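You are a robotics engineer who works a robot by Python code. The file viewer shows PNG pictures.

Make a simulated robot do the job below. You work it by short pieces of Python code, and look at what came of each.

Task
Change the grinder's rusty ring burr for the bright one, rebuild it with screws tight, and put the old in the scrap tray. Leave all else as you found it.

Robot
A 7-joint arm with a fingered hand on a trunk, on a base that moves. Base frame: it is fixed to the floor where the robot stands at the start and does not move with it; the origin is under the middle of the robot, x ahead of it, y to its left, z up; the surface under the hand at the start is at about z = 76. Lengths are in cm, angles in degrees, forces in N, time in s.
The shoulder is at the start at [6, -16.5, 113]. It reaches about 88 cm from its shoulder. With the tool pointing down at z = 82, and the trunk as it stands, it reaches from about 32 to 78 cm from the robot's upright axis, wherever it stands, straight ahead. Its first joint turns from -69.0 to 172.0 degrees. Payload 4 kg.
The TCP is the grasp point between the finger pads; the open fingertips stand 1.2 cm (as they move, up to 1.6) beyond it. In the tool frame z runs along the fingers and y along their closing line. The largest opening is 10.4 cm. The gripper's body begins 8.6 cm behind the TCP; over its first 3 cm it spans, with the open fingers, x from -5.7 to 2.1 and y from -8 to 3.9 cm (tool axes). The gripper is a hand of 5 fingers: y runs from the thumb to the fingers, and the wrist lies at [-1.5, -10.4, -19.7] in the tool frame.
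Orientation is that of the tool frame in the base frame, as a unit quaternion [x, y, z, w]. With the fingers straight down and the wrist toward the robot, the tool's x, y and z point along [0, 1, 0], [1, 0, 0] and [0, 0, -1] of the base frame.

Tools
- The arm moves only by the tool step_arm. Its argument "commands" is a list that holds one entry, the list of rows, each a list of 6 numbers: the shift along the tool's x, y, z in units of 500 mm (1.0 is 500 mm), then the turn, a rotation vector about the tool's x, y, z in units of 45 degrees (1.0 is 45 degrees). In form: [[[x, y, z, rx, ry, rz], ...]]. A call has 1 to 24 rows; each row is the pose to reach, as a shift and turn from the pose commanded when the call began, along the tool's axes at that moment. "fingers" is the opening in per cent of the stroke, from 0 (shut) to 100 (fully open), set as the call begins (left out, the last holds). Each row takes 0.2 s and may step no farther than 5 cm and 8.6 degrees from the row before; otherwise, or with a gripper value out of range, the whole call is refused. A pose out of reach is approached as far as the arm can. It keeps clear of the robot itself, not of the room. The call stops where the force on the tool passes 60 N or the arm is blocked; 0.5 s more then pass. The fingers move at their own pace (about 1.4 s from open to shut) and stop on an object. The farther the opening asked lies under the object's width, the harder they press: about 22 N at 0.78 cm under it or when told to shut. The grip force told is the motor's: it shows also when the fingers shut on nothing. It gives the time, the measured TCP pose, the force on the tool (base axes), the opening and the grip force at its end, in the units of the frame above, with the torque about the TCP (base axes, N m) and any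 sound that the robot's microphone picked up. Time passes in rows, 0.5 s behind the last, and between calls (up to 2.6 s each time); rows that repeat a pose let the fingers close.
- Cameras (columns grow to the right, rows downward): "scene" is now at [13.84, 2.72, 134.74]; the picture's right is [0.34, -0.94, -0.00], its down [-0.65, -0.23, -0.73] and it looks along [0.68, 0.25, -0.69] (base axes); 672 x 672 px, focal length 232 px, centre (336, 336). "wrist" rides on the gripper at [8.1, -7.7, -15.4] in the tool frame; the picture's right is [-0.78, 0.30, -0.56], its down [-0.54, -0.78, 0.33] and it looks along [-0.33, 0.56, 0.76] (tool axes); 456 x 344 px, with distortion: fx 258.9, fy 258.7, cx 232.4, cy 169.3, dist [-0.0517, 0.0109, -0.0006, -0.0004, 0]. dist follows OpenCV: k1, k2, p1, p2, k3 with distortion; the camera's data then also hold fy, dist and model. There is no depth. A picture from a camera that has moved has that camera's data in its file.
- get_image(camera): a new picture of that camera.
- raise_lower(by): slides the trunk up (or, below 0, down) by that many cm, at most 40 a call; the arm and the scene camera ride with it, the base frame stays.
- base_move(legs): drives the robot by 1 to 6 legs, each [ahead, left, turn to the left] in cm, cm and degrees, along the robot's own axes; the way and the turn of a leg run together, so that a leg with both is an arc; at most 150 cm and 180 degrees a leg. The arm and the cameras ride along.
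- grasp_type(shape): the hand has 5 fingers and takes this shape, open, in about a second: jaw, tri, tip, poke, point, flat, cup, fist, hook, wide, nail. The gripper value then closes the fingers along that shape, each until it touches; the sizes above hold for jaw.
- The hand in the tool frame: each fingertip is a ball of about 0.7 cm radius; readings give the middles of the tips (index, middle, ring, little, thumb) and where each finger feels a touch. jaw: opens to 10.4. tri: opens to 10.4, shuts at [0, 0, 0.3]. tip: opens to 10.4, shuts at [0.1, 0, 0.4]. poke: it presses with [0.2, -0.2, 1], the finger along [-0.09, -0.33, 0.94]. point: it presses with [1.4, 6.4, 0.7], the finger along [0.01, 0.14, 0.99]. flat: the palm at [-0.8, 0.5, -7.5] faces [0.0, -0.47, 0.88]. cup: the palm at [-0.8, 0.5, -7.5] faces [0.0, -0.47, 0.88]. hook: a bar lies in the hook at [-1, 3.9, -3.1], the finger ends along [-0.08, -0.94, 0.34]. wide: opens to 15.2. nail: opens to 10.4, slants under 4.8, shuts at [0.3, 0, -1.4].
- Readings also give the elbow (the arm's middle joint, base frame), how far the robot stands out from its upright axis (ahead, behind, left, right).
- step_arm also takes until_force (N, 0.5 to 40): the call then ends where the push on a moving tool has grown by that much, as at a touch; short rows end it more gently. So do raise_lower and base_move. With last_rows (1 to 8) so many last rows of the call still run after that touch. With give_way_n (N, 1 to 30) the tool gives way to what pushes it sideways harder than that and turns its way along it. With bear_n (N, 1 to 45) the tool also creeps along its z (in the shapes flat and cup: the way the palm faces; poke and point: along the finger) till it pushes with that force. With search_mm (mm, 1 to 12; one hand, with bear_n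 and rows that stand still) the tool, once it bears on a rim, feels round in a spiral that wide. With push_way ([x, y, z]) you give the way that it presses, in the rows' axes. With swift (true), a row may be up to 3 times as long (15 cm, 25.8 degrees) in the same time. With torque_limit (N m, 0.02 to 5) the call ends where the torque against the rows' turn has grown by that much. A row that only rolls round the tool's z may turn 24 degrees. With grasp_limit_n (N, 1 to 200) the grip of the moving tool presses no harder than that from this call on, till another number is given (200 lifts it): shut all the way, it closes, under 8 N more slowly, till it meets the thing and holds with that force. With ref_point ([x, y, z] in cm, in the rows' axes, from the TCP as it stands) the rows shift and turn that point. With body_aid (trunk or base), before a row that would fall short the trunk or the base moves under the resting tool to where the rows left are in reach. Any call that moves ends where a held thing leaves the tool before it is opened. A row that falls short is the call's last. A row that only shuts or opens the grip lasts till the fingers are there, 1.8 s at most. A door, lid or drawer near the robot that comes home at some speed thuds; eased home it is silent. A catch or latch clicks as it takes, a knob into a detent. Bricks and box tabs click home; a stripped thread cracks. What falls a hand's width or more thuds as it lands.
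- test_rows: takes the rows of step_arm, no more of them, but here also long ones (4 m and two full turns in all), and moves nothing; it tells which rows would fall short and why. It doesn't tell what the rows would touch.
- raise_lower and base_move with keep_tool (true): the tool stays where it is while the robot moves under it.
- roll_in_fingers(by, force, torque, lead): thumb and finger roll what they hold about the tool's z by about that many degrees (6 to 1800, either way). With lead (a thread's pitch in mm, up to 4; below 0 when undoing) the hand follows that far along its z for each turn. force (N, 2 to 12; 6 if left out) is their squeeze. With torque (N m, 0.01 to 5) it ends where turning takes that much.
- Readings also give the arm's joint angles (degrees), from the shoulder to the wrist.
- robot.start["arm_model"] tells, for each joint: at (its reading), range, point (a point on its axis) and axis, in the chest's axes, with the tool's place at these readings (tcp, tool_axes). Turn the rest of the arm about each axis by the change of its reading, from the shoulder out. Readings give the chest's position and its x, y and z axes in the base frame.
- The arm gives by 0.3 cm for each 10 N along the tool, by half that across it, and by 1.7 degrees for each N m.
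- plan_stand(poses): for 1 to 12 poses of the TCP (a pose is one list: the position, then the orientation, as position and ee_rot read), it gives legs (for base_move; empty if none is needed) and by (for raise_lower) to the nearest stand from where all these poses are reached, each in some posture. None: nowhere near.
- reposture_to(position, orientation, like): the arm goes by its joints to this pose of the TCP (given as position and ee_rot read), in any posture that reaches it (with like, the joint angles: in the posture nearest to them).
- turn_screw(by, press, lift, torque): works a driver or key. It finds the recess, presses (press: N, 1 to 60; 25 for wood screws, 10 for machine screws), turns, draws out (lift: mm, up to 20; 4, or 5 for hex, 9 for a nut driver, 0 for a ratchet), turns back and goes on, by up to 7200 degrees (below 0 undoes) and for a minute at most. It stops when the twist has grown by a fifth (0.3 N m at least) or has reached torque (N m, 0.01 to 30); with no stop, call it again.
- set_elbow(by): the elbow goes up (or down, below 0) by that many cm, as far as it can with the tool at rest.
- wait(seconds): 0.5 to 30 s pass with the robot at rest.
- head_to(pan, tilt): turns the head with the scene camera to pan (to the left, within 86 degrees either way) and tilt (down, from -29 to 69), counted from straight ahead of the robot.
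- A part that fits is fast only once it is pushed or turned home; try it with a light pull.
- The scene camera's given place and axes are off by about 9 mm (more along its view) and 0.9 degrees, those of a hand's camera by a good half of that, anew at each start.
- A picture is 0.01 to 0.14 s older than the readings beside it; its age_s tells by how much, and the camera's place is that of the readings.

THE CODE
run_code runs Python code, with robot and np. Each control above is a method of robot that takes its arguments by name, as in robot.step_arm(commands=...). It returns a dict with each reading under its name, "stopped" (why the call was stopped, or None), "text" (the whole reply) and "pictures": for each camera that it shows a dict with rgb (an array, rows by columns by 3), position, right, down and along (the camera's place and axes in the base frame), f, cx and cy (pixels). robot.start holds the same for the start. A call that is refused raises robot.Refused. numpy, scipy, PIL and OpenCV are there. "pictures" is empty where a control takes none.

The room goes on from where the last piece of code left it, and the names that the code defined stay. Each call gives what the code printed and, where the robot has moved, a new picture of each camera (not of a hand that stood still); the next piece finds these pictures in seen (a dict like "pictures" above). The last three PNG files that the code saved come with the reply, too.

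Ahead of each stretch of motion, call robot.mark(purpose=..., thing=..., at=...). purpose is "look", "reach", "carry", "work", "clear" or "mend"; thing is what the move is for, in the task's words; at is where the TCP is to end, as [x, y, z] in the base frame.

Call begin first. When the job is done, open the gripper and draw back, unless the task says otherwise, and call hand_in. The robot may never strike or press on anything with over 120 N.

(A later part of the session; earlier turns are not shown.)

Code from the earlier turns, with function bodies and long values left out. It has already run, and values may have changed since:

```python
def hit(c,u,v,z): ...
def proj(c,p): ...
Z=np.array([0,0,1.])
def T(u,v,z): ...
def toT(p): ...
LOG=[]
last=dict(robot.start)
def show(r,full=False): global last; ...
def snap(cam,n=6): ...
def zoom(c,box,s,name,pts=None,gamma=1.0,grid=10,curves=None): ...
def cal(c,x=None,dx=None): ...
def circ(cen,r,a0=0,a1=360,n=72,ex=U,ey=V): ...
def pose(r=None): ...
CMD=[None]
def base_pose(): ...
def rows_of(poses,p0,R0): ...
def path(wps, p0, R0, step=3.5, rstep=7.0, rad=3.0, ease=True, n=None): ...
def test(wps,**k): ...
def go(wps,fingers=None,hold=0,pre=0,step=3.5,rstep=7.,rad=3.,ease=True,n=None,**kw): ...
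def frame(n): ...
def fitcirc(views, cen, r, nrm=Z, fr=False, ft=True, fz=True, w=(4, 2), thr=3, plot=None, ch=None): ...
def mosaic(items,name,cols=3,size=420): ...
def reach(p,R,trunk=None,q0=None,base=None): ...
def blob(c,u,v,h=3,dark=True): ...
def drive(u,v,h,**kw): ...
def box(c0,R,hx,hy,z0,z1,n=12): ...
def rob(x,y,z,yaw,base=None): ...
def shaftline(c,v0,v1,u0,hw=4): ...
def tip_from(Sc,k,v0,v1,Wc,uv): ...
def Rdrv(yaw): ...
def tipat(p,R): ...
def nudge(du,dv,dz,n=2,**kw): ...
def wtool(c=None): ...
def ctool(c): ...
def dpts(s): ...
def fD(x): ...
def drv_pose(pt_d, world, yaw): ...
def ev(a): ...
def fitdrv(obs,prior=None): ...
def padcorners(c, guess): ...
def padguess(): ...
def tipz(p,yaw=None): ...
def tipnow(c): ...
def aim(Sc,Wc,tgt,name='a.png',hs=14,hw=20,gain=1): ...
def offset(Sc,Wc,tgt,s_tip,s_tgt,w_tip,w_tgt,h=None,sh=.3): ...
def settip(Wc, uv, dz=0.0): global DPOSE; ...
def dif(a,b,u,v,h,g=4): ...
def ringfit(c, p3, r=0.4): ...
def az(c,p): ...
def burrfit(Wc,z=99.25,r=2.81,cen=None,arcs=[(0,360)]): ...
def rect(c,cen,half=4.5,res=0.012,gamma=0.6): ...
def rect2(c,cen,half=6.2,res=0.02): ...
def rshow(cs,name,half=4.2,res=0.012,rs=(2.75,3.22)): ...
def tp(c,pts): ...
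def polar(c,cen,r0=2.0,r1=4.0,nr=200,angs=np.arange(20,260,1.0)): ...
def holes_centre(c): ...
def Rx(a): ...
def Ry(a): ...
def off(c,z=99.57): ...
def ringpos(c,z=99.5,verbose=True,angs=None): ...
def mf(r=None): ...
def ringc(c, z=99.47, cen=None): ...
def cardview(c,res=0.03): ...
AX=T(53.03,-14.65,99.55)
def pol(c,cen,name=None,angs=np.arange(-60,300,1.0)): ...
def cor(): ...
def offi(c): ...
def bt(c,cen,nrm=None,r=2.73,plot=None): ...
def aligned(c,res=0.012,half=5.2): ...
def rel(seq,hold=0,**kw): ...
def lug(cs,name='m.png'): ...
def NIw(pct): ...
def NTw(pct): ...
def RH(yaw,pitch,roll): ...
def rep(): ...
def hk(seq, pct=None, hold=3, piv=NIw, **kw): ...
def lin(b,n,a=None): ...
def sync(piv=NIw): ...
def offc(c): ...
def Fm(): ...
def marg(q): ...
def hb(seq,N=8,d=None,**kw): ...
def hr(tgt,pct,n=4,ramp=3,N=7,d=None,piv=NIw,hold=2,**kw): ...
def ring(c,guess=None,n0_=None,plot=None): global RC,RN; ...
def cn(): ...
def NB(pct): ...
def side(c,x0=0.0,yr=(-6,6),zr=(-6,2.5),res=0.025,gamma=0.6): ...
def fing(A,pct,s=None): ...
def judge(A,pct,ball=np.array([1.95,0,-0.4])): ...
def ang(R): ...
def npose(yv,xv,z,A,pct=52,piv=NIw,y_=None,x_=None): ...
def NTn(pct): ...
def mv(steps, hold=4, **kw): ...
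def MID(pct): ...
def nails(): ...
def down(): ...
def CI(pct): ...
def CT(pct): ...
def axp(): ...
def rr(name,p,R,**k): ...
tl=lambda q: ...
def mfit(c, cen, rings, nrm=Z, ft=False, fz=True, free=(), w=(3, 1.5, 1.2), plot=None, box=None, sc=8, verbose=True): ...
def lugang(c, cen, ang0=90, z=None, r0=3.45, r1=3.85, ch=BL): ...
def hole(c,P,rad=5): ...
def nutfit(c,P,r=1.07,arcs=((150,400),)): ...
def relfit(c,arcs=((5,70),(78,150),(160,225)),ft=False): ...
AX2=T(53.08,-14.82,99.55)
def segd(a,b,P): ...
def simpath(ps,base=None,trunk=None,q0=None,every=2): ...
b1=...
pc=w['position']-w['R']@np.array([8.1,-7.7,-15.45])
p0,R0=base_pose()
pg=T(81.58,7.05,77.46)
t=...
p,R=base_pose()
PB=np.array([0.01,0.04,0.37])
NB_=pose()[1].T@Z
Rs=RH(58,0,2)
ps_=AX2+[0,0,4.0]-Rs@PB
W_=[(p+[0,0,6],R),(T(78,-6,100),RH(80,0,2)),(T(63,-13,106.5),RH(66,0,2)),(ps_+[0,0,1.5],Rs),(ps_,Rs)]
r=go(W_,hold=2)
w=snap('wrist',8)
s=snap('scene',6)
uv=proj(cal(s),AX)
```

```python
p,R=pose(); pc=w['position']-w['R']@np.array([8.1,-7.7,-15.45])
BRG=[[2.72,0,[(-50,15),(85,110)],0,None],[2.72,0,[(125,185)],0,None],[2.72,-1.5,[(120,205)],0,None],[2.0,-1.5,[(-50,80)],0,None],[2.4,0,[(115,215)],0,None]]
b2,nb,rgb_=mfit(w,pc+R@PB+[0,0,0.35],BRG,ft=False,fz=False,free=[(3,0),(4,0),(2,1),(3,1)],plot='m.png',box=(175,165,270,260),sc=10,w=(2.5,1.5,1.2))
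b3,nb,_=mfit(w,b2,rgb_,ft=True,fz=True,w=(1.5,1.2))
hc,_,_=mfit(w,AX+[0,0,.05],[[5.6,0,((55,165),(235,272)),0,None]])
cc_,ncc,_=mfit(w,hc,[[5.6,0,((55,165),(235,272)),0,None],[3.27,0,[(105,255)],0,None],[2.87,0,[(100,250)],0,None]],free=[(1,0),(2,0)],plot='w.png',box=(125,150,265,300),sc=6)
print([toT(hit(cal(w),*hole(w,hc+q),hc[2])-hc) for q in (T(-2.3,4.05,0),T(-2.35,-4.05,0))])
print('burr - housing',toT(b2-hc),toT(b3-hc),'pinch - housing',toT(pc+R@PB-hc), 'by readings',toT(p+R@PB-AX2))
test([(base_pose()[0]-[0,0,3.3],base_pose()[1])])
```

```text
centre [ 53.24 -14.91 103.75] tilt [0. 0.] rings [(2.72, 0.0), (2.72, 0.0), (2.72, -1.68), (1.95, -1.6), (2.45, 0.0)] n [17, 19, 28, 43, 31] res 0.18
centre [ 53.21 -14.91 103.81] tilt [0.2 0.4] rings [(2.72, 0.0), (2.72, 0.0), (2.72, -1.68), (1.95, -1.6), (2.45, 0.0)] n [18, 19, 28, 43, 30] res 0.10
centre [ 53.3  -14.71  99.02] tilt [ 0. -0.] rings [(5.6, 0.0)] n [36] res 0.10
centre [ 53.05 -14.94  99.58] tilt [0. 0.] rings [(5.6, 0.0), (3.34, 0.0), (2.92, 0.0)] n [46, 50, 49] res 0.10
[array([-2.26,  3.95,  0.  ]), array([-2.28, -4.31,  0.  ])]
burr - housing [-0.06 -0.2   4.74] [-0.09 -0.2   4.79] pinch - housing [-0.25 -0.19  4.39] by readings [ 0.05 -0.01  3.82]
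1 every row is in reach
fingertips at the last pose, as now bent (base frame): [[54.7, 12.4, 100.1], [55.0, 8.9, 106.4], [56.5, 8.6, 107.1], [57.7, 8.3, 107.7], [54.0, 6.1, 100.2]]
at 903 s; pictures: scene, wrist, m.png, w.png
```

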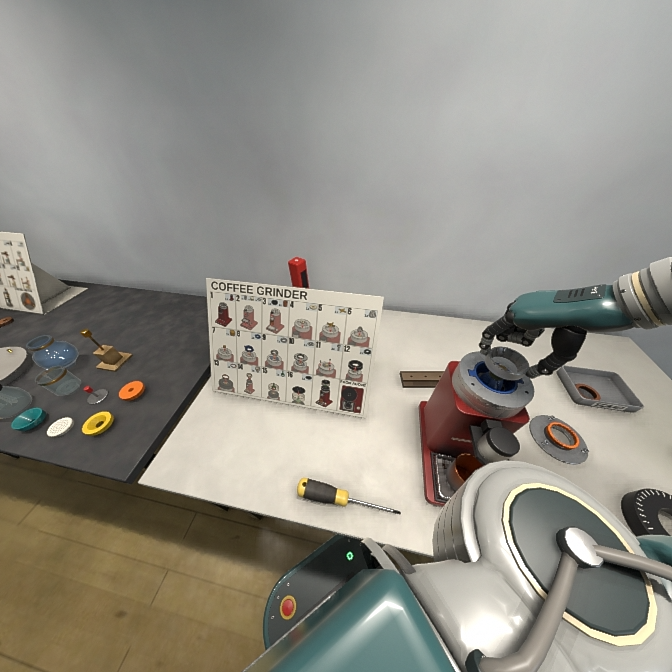

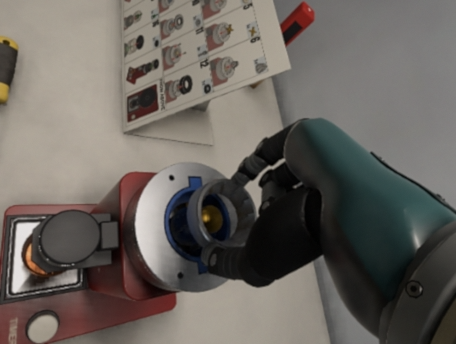

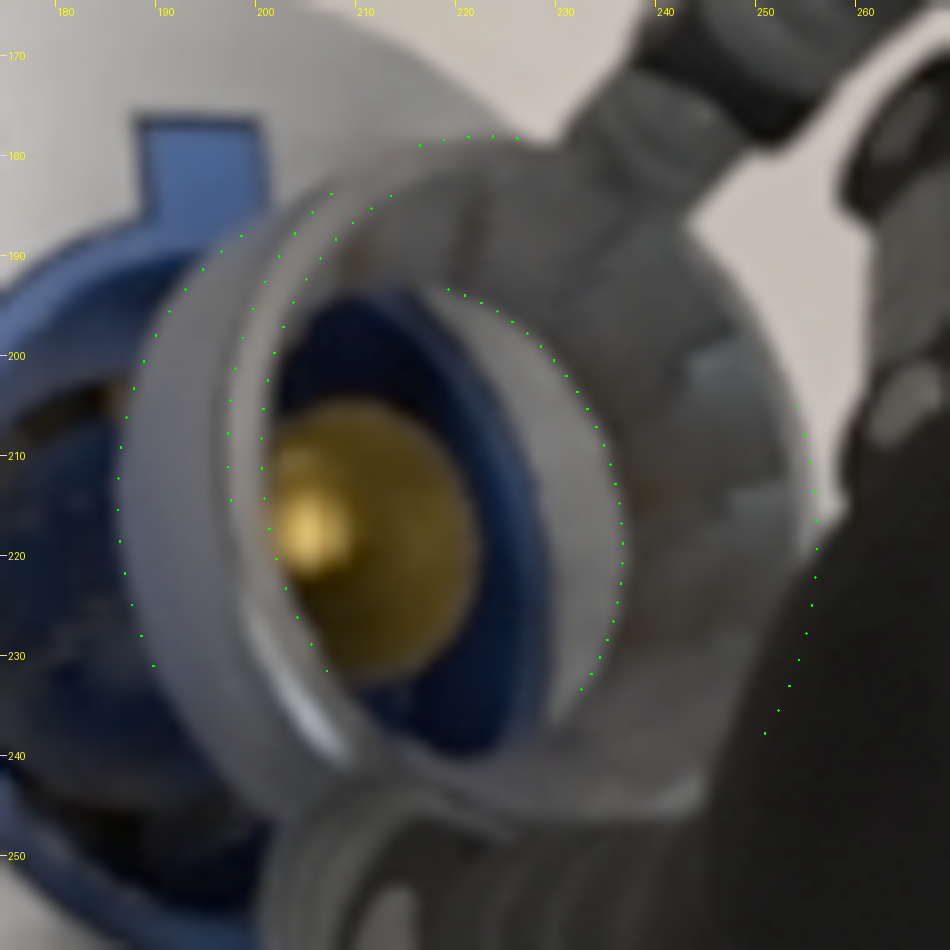

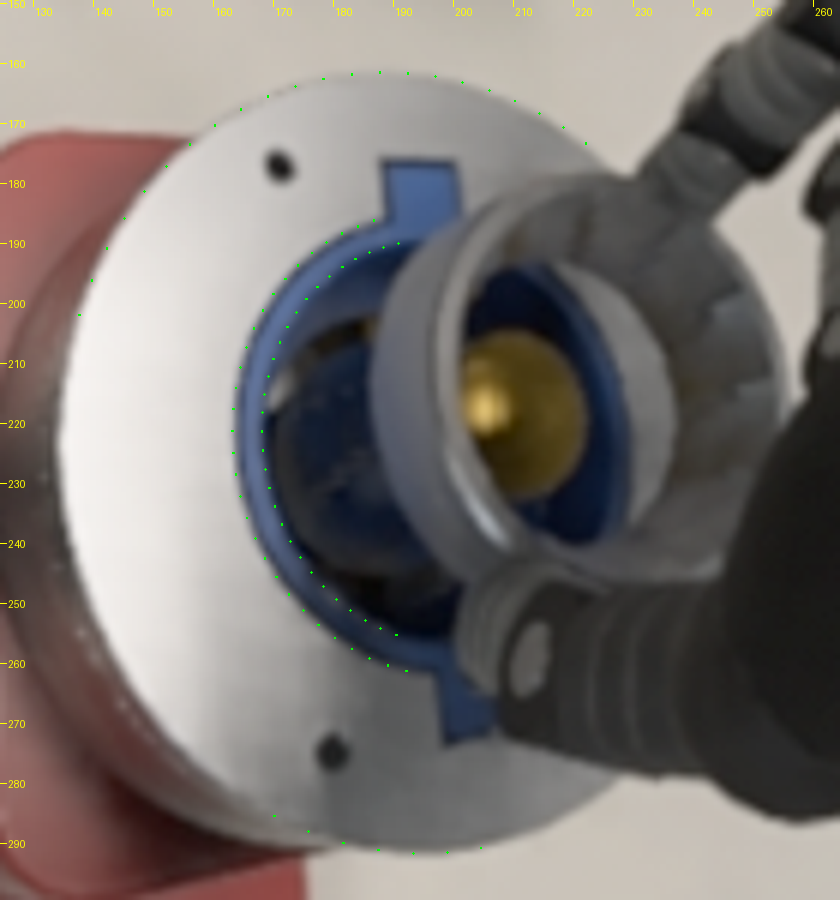

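```python
BRG2=[[q[0],q[1],*a[2:]] for q,a in zip(rgb_,BRG)]; BRG2[0][2]=[(-15,20),(85,110)]
BIN=w['R'].T@(b3-w['position'])
def relb(c):
    a,n_,_=mfit(c,c['position']+c['R']@BIN,BRG2,ft=False,fz=False,w=(1.5,1.2),verbose=False)
    hc,_,_=mfit(c,np.r_[AX2[:2],99.55],[[5.6,0,((80,150),(240,268)),0,None]],verbose=False,w=(4,2))
    hs=[hit(cal(c),*hole(c,hc+q),hc[2]) for q in (T(-2.3,4.05,0),T(-2.35,-4.05,0))]
    k=8.12/np.linalg.norm(hs[0]-hs[1]); o=cal(c)['position']; hs=[o+(h-o)*k for h in hs]; m=(hs[0]+hs[1])/2; d=hs[0]-hs[1]; d/=np.linalg.norm(d); h2=m+2.345*np.cross(d,Z)
    h3,_,_=mfit(c,h2,[[5.6,0,((80,150),(240,268)),0,None]],verbose=False,w=(1.5,1.2))
    print('burr - holes',toT(a-h2),'burr - rim',toT(a-h3)); return a,h2
relb(w)
p0,R0=base_pose()
r=go([(p0+T(-0.15,-0.0,-2.3),R0)],n=5,hold=3); print(Fm())
w=snap('wrist',8); s=snap('scene',6); a,hc=relb(w)
zoom(w,(140,140,285,300),6,'w.png',gamma=0.7,curves=[proj(cal(w),circ(hc,2.87)),proj(cal(w),circ(hc,5.6))]); uv=proj(cal(s),AX); zoom(s,(int(uv[0])-50,int(uv[1])-45,int(uv[0])+55,int(uv[1])+35),9,'s.png',gamma=0.7)
```

```text
burr - holes [-0.    0.02  4.42] burr - rim [0.16 0.03 4.19]
t 904.4 T [ 52.96 -14.93 101.4 ] yaw 58.2 z [ 0.03 -0.01 -1.  ] F [-0.71 -0.11 -1.4 ] M [ 0.03  0.02 -0.02] w 4.74 ff 12.0 stop None
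    mean force: [0.02, 0.08, -1.13]
    touch: [[0.03, 2.7, 0.41], -, -, -, [0.02, -2.75, 0.38]]
    joints allow a turn about the tool's z of: [10.0, -210.0]
[ 0.06 -0.05 -1.13]
burr - holes [-0.13  0.03  2.18] burr - rim [0.06 0.06 1.91]
at 904 s; pictures: scene, wrist, w.png, s.png
```

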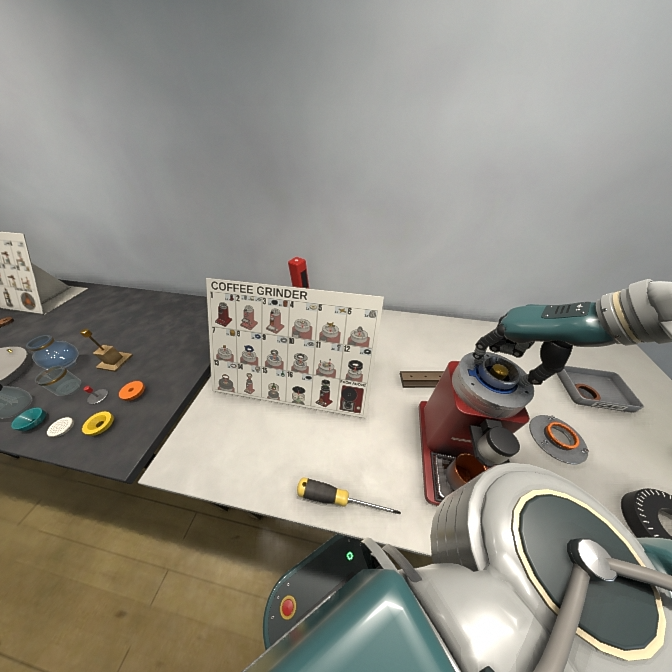

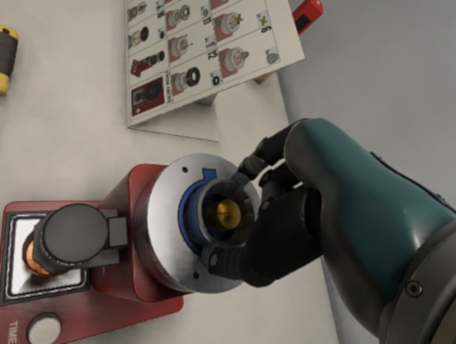

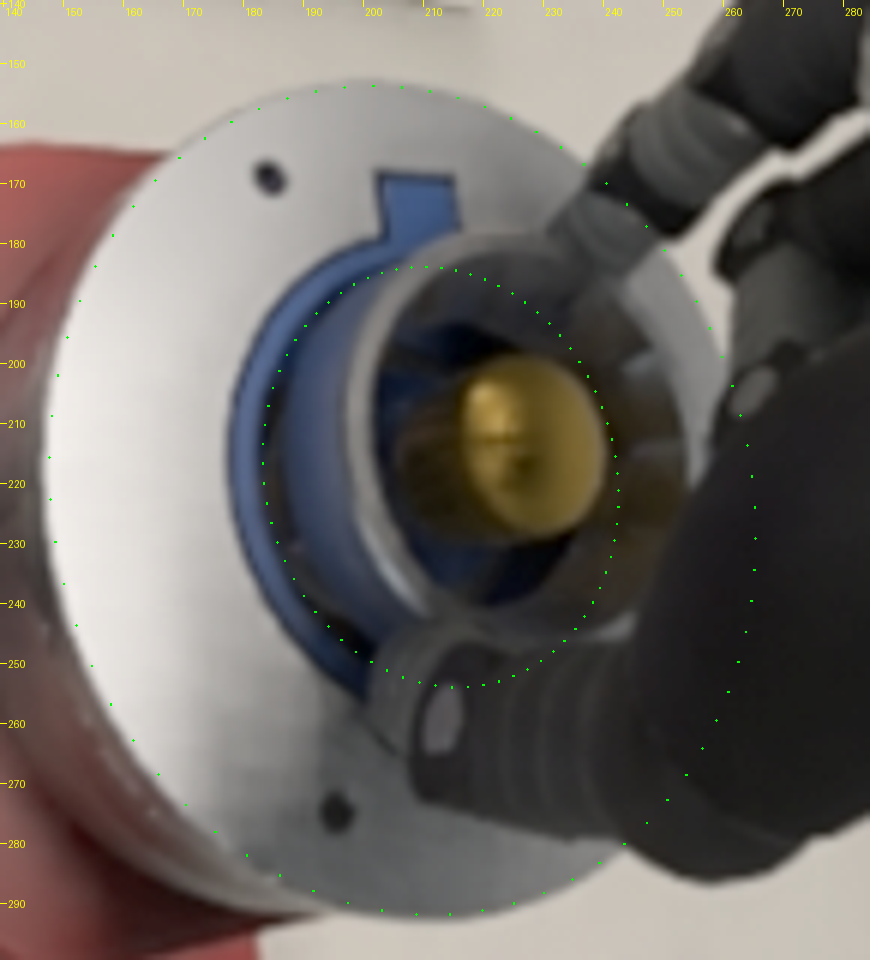

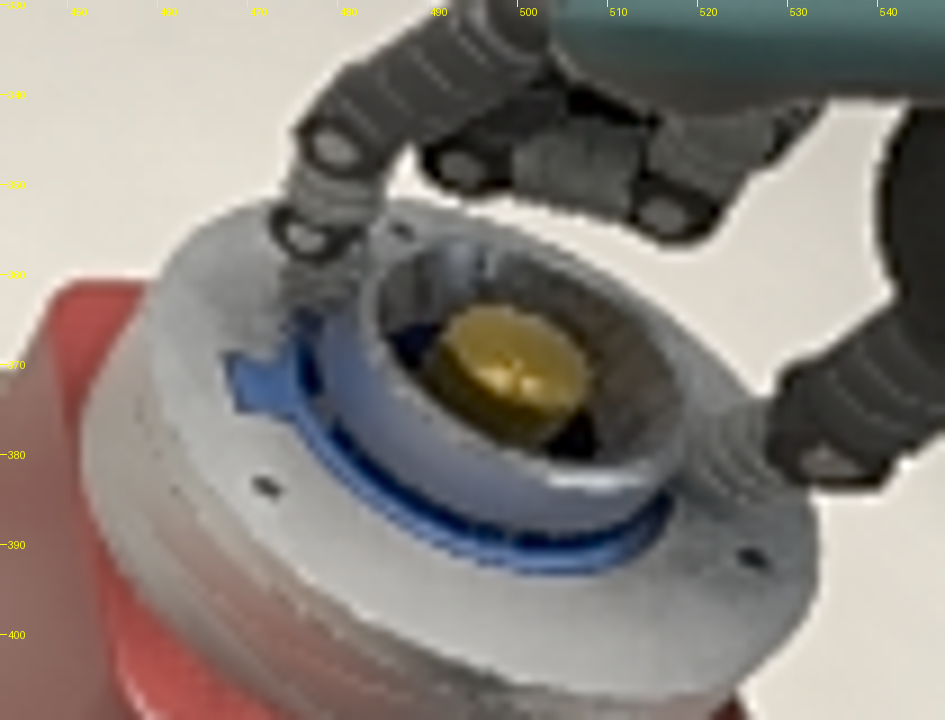

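```python
p0,R0=base_pose()
ps=[(p0+T(-0.02,-0.04,-dz),R0) for dz in (0.1,0.22,0.34,0.46,0.56,0.64,0.64,0.64)]
r=show(robot.step_arm(commands=[rows_of(ps,p0,R0)],until_force=3)); CMD[0]=None if r['stopped'] else ps[-1]; print(Fm(),last['fingertips'])
w=snap('wrist',8); s=snap('scene',6); a,hc=relb(w)
zoom(w,(140,140,285,300),6,'w.png',gamma=0.6); uv=proj(cal(s),AX); zoom(s,(int(uv[0])-50,int(uv[1])-45,int(uv[0])+55,int(uv[1])+35),9,'s.png',gamma=0.7)
```

```text
t 906.2 T [ 52.84 -14.82 100.9 ] yaw 58.2 z [ 0.03 -0.01 -1.  ] F [-0.01  0.67 -1.3 ] M [-0.01  0.02  0.02] w 4.74 ff 12.3 stop None
    mean force: [-0.2, -0.11, -1.26]
    touch: [[-0.01, 2.75, 0.48], -, -, -, [0.03, -2.77, 0.27]]
    joints allow a turn about the tool's z of: [10.0, -210.0]
[-0.01  0.23 -1.26] [[-0.02, 3.13, 0.39], [-0.92, -0.29, -5.87], [-2.56, -0.38, -6.47], [-3.69, -0.61, -7.08], [-0.04, -3.16, 0.22]]
burr - holes [-0.2  -0.03  1.62] burr - rim [-0.59 -0.48  2.42]
at 906 s; pictures: scene, wrist, w.png, s.png
```

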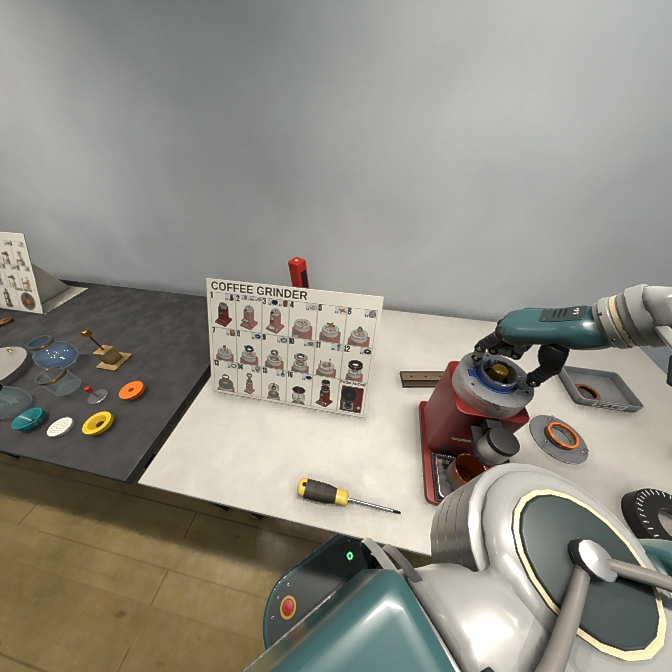

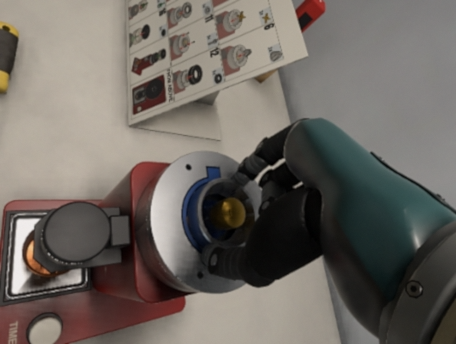

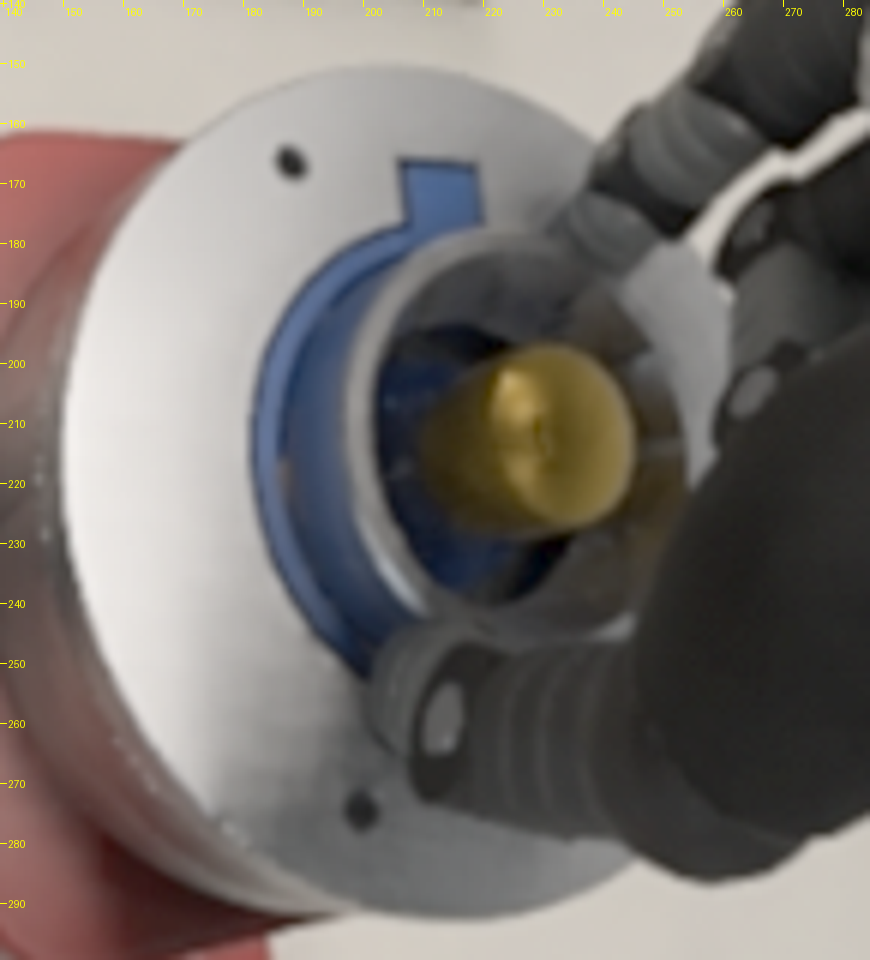

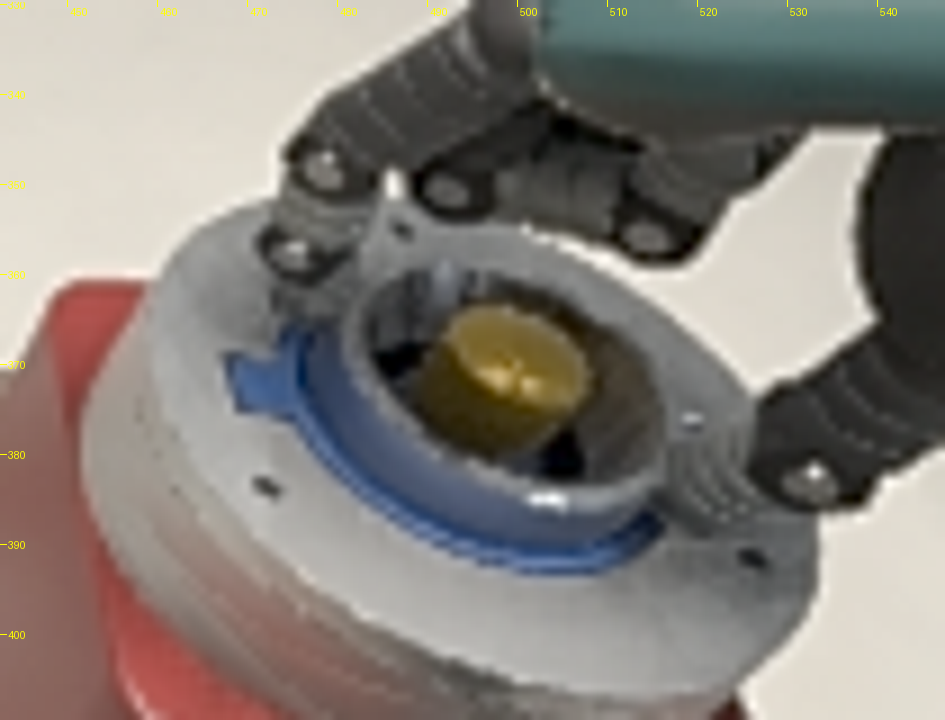

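```python
p0,R0=base_pose()
ps=[(p0+T(0.02,0,-dz),R0) for dz in (0.1,0.2,0.28,0.28,0.28)]
r=show(robot.step_arm(commands=[rows_of(ps,p0,R0)],until_force=3)); CMD[0]=None if r['stopped'] else ps[-1]; print(Fm(),last['fingertips'])
w=snap('wrist',8); a,hc=relb(w)
zoom(w,(140,140,285,300),6,'w.png',gamma=0.6)
```

```text
t 907.3 T [ 52.93 -14.71 100.8 ] yaw 58.2 z [ 0.03 -0.01 -1.  ] F [ 0.41 -0.3   0.5 ] M [-0.04  0.01 -0.01] w 4.74 ff 12.5 stop stopped in row 3: the force on the tool changed by as much as was asked; the commanded pose now lies on the row's line, as far along as the tool got
    touch: [[0.05, 2.74, 0.37], -, -, -, [-0.01, -2.63, 0.34]]
    joints allow a turn about the tool's z of: [10.0, -210.0]
    stopped in row 3: the force on the tool changed by as much as was asked; the commanded pose now lies on the row's line, as far along as the tool got
[-0.3  -0.41  0.5 ] [[-0.02, 3.13, 0.39], [-0.92, -0.29, -5.87], [-2.56, -0.38, -6.47], [-3.69, -0.61, -7.08], [-0.04, -3.16, 0.22]]
burr - holes [-0.1  -0.05  1.53] burr - rim [-0.41 -0.44  2.16]
at 907 s; pictures: scene, wrist, w.png
```

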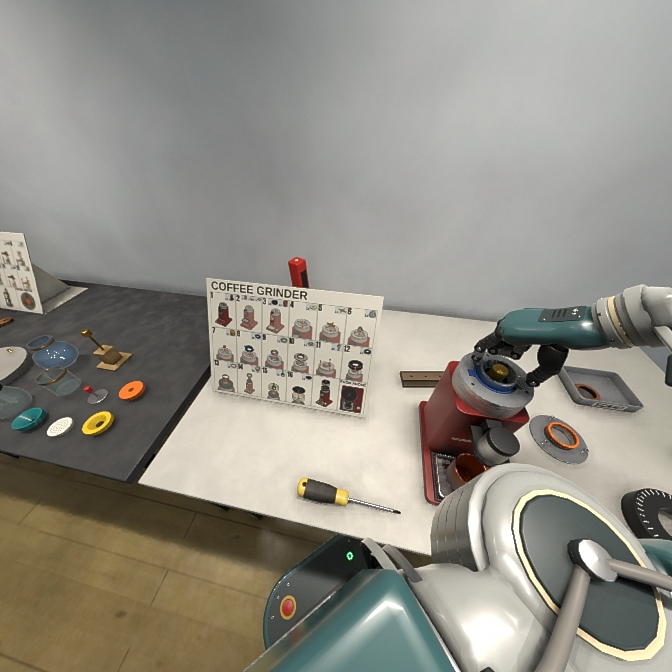

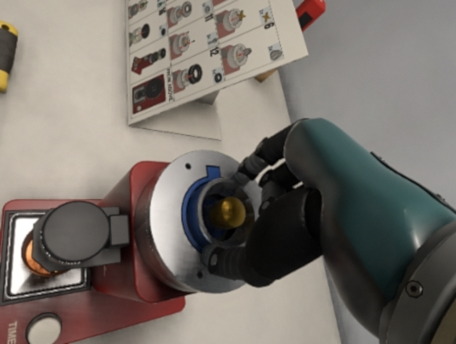

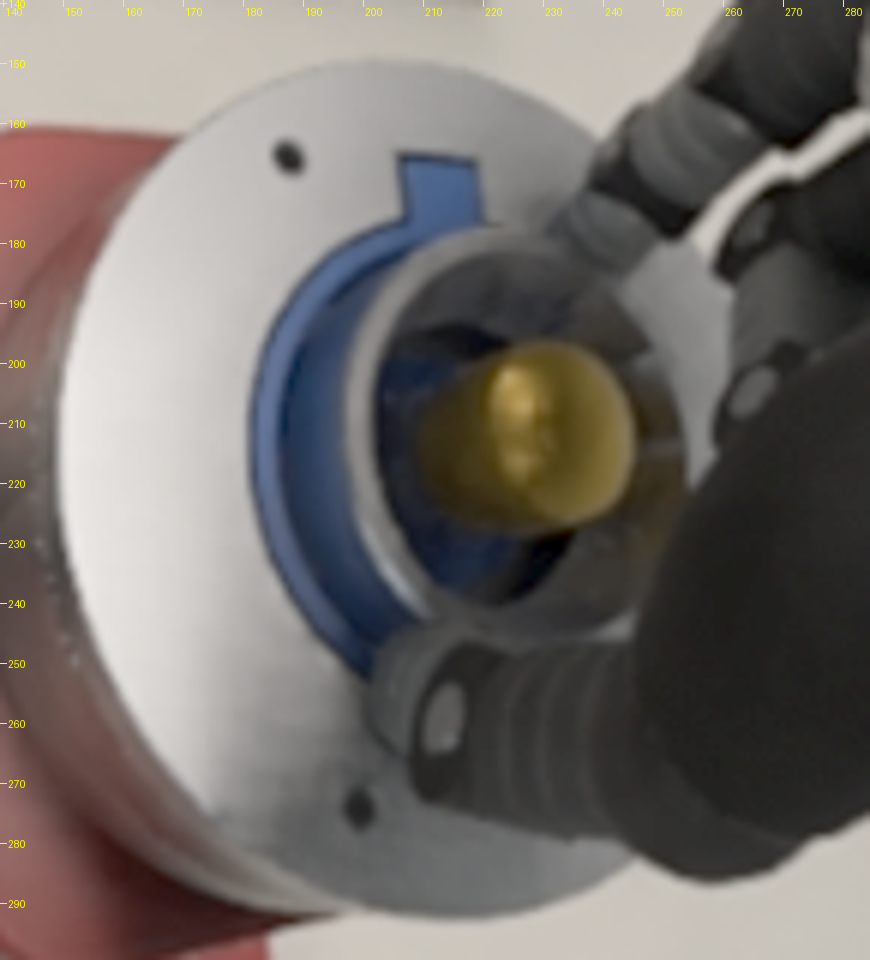

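```python
p,R=pose(); CMD[0]=None
robot.mark(purpose='clear',thing='bright ring burr',at=[float(x) for x in p+[0,0,0.05]])
r=go([(p+[0,0,0.03],R)],n=1,ease=False,hold=2,fingers=60)
w=snap('wrist',8); s=snap('scene',6)
zoom(w,(140,140,285,300),6,'w.png',gamma=0.6); uv=proj(cal(s),AX); zoom(s,(int(uv[0])-50,int(uv[1])-45,int(uv[0])+55,int(uv[1])+35),9,'s.png',gamma=0.7)
```

```text
t 908.9 T [ 52.93 -14.71 100.78] yaw 58.2 z [ 0.03 -0.01 -1.  ] F [ 0.36 -0.17 -0.6 ] M [-0.01  0.02  0.02] w 6.22 ff 0.1 stop None
    mean force: [0.22, -0.19, 0.45]
    joints allow a turn about the tool's z of: [10.0, -210.0]
at 909 s; pictures: scene, wrist, w.png, s.png
```

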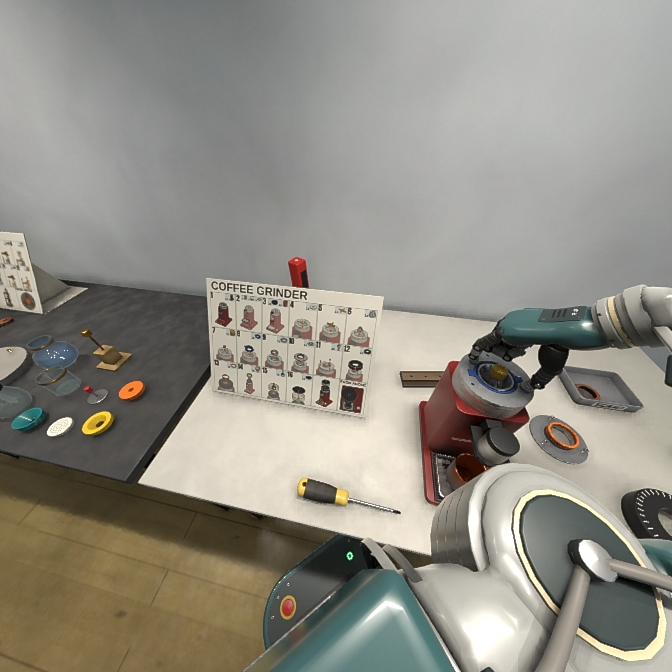

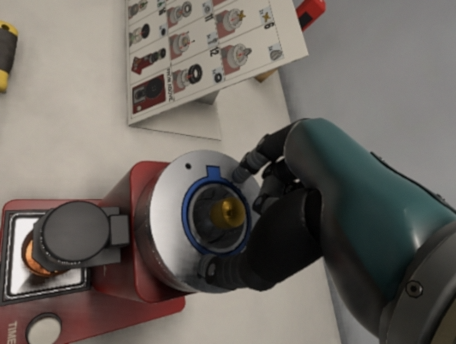

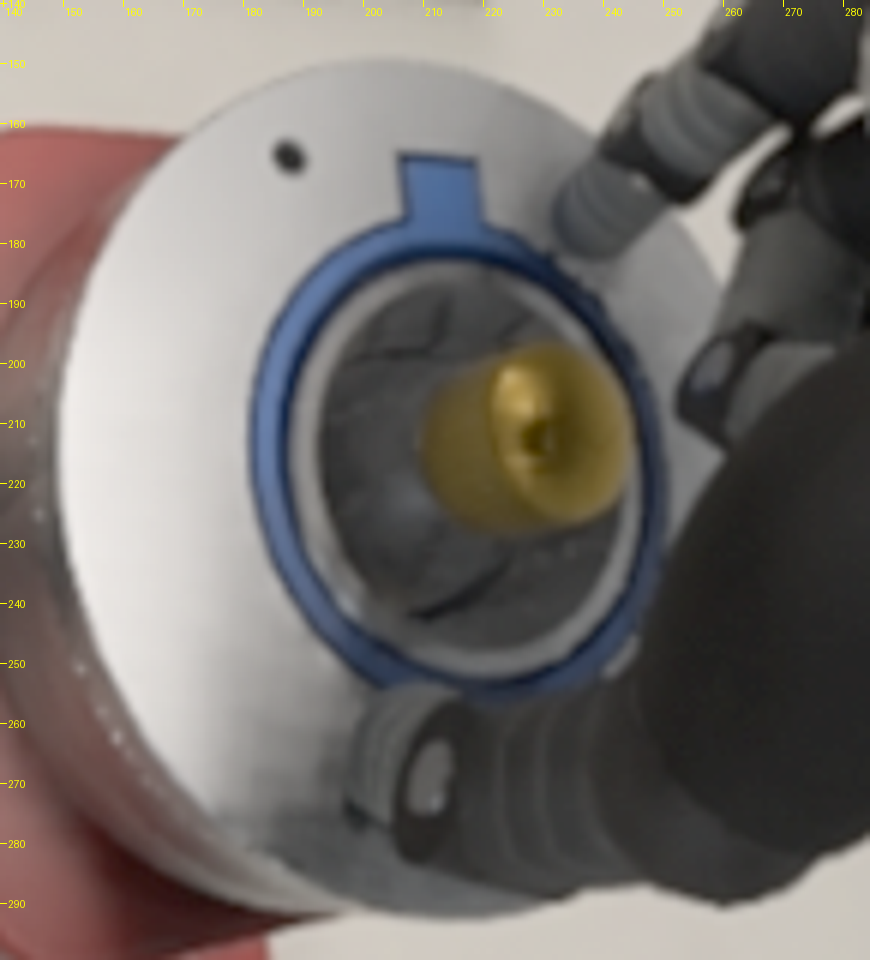

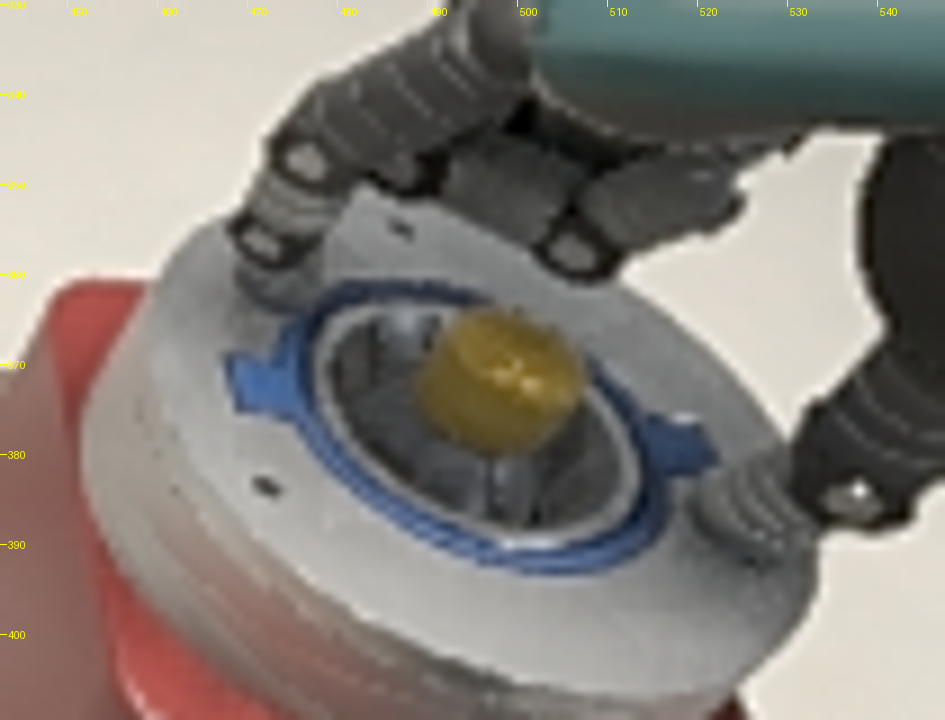

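```python
RIM=[[5.6,0,((80,150),(240,268)),0,None],[3.33,0,[(105,215)],0,None]]
hc,_,rr_=mfit(w,T(53.05,-14.85,99.55),RIM,free=[(1,0)],w=(3,1.5,1.2))
print([toT(hit(cal(w),*hole(w,hc+q),hc[2])-hc) for q in (T(-2.3,4.05,0),T(-2.35,-4.05,0))])
b4,n4,_=mfit(w,hc+[0,0,0.1],[[2.75,0,[(60,215),(255,335)],-1,None],[2.42,0,[(110,215),(240,335)],1,None]],free=[(1,0)],ft=True,plot='w.png',box=(170,165,265,270),sc=9,w=(2,1.2))
print(toT(b4-hc))
for i,c in enumerate(LOG):
    if c['cam']=='wrist' and i>=100 and i<125: print(i,c['rd']['clock'],c['rd']['shape'],toT(c['tcp']),ang(c['R']).round(0))
```

```text
centre [ 53.13 -14.71  99.52] tilt [0. 0.] rings [(5.6, 0.0), (3.34, 0.0)] n [32, 36] res 0.10
[array([-2.29,  4.  ,  0.  ]), array([-2.42, -4.05,  0.  ])]
centre [ 53.25 -14.76  99.34] tilt [0.2 0.1] rings [(2.75, 0.0), (2.44, 0.0)] n [73, 64] res 0.09
[ 0.12 -0.05 -0.18]
101 368.5 tri [ 57.19 -39.98  77.66] [35. -0. -0.]
102 371.7 tri [ 58.32 -20.37 103.36] [ 0. -0.  1.]
104 375.1 tip [ 53.24 -14.83 101.47] [45.  0. -0.]
106 375.1 tip [ 53.24 -14.83 101.47] [45.  0. -0.]
108 377.9 tip [ 53.47 -14.48 100.76] [45. -0. -0.]
110 379.2 tip [ 53.5  -14.42 100.69] [45. -2. -0.]
112 381.6 tip [ 53.27 -14.69 100.74] [45. -2. -0.]
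113 382.9 tip [ 52.98 -14.75 100.6 ] [45. -2. -0.]
115 392.9 tip [ 53.07 -14.72 100.95] [45. -2. -0.]
117 402.7 tip [ 52.79 -14.83 101.1 ] [45. -2. -0.]
119 405.0 tip [ 52.86 -15.11 100.87] [45. -2. -0.]
120 406.2 tip [ 52.89 -14.8  100.9 ] [45. -1. -0.]
121 407.5 tip [ 53.05 -14.74 100.94] [45. -0. -0.]
122 409.2 tip [ 52.9  -14.79 100.73] [45. -1.  0.]
123 410.5 tip [ 52.93 -14.7  100.57] [45. -1.  0.]
124 411.7 tip [ 53.08 -14.73 100.86] [45. -1. -0.]
at 909 s; pictures: w.png
```

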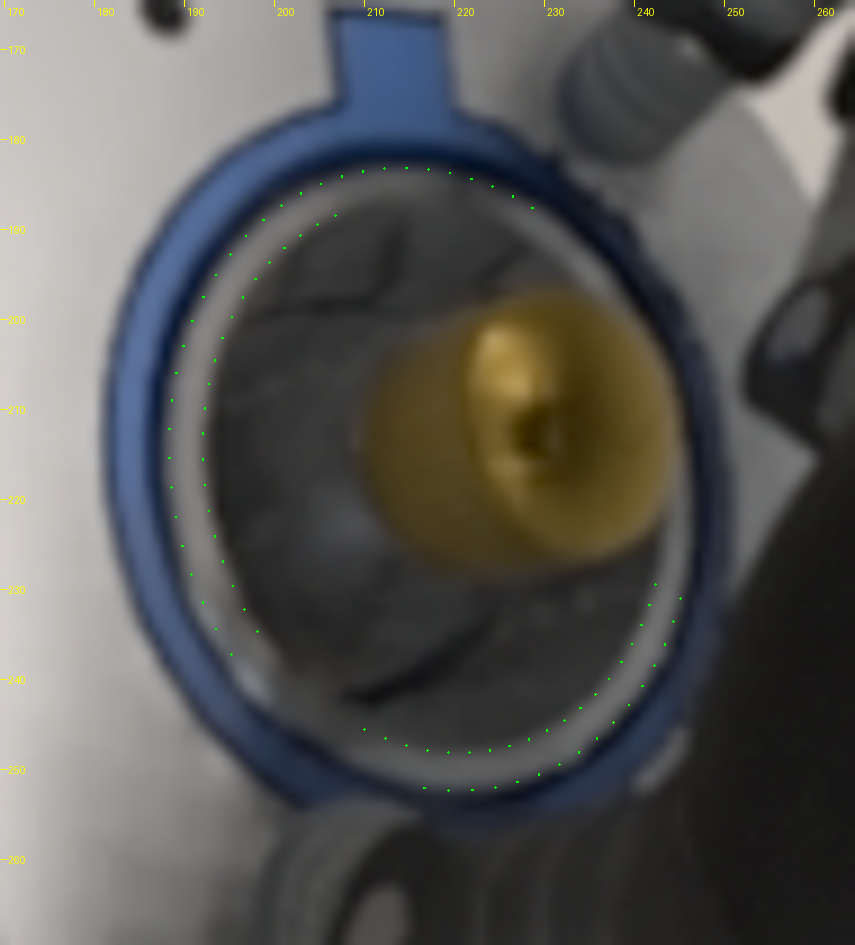

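```python
p,R=base_pose(); pc_=T(53.0,-14.78,100.75)
robot.mark(purpose='work',thing='bright ring burr, pressed home',at=[float(x) for x in pc_])
ps=[(p+[0,0,0.4],R),(pc_+[0,0,0.6],R),(pc_+[0,0,0.6],R),(pc_+[0,0,0.5],R)]+[(pc_+[0,0,dz],R) for dz in (0.25,0,-0.2,-0.4,-0.6,-0.8)]
r=show(robot.step_arm(commands=[rows_of(ps,p,R)],fingers=37.,until_force=9)); CMD[0]=None; print(last['fingertips']); rep()
w=snap('wrist',6); s=snap('scene',6)
zoom(w,(140,140,285,300),6,'w.png',gamma=0.6); uv=proj(cal(s),AX); zoom(s,(int(uv[0])-50,int(uv[1])-45,int(uv[0])+55,int(uv[1])+35),9,'s.png',gamma=0.7)
```

```text
t 911.3 T [ 53.03 -14.9  100.8 ] yaw 58.2 z [ 0.03 -0.01 -1.  ] F [ 0.1  -0.27  1.1 ] M [-0.01  0.   -0.02] w 4.0 ff 0.1 stop stopped in row 10: the force on the tool changed by as much as was asked; the commanded pose now lies on the row's line, as far along as the tool got
    touch: [[-0.02, 2.6, 1.08], -, -, -, [0.45, -3.06, 1.2]]
    joints allow a turn about the tool's z of: [10.0, -210.0]
    stopped in row 10: the force on the tool changed by as much as was asked; the commanded pose now lies on the row's line, as far along as the tool got
[[0.03, 2.6, 0.42], [-0.79, -0.4, -4.77], [-2.47, -0.7, -5.51], [-3.56, -0.93, -6.21], [0.01, -2.72, 0.26]]
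   index ball [ 1.97 -1.36  0.84] touch [ 1.93 -1.42  0.18] | thumb ball [-2.56  1.44  0.98] touch [-2.63  1.96  0.02]
at 911 s; pictures: scene, wrist, w.png, s.png
```

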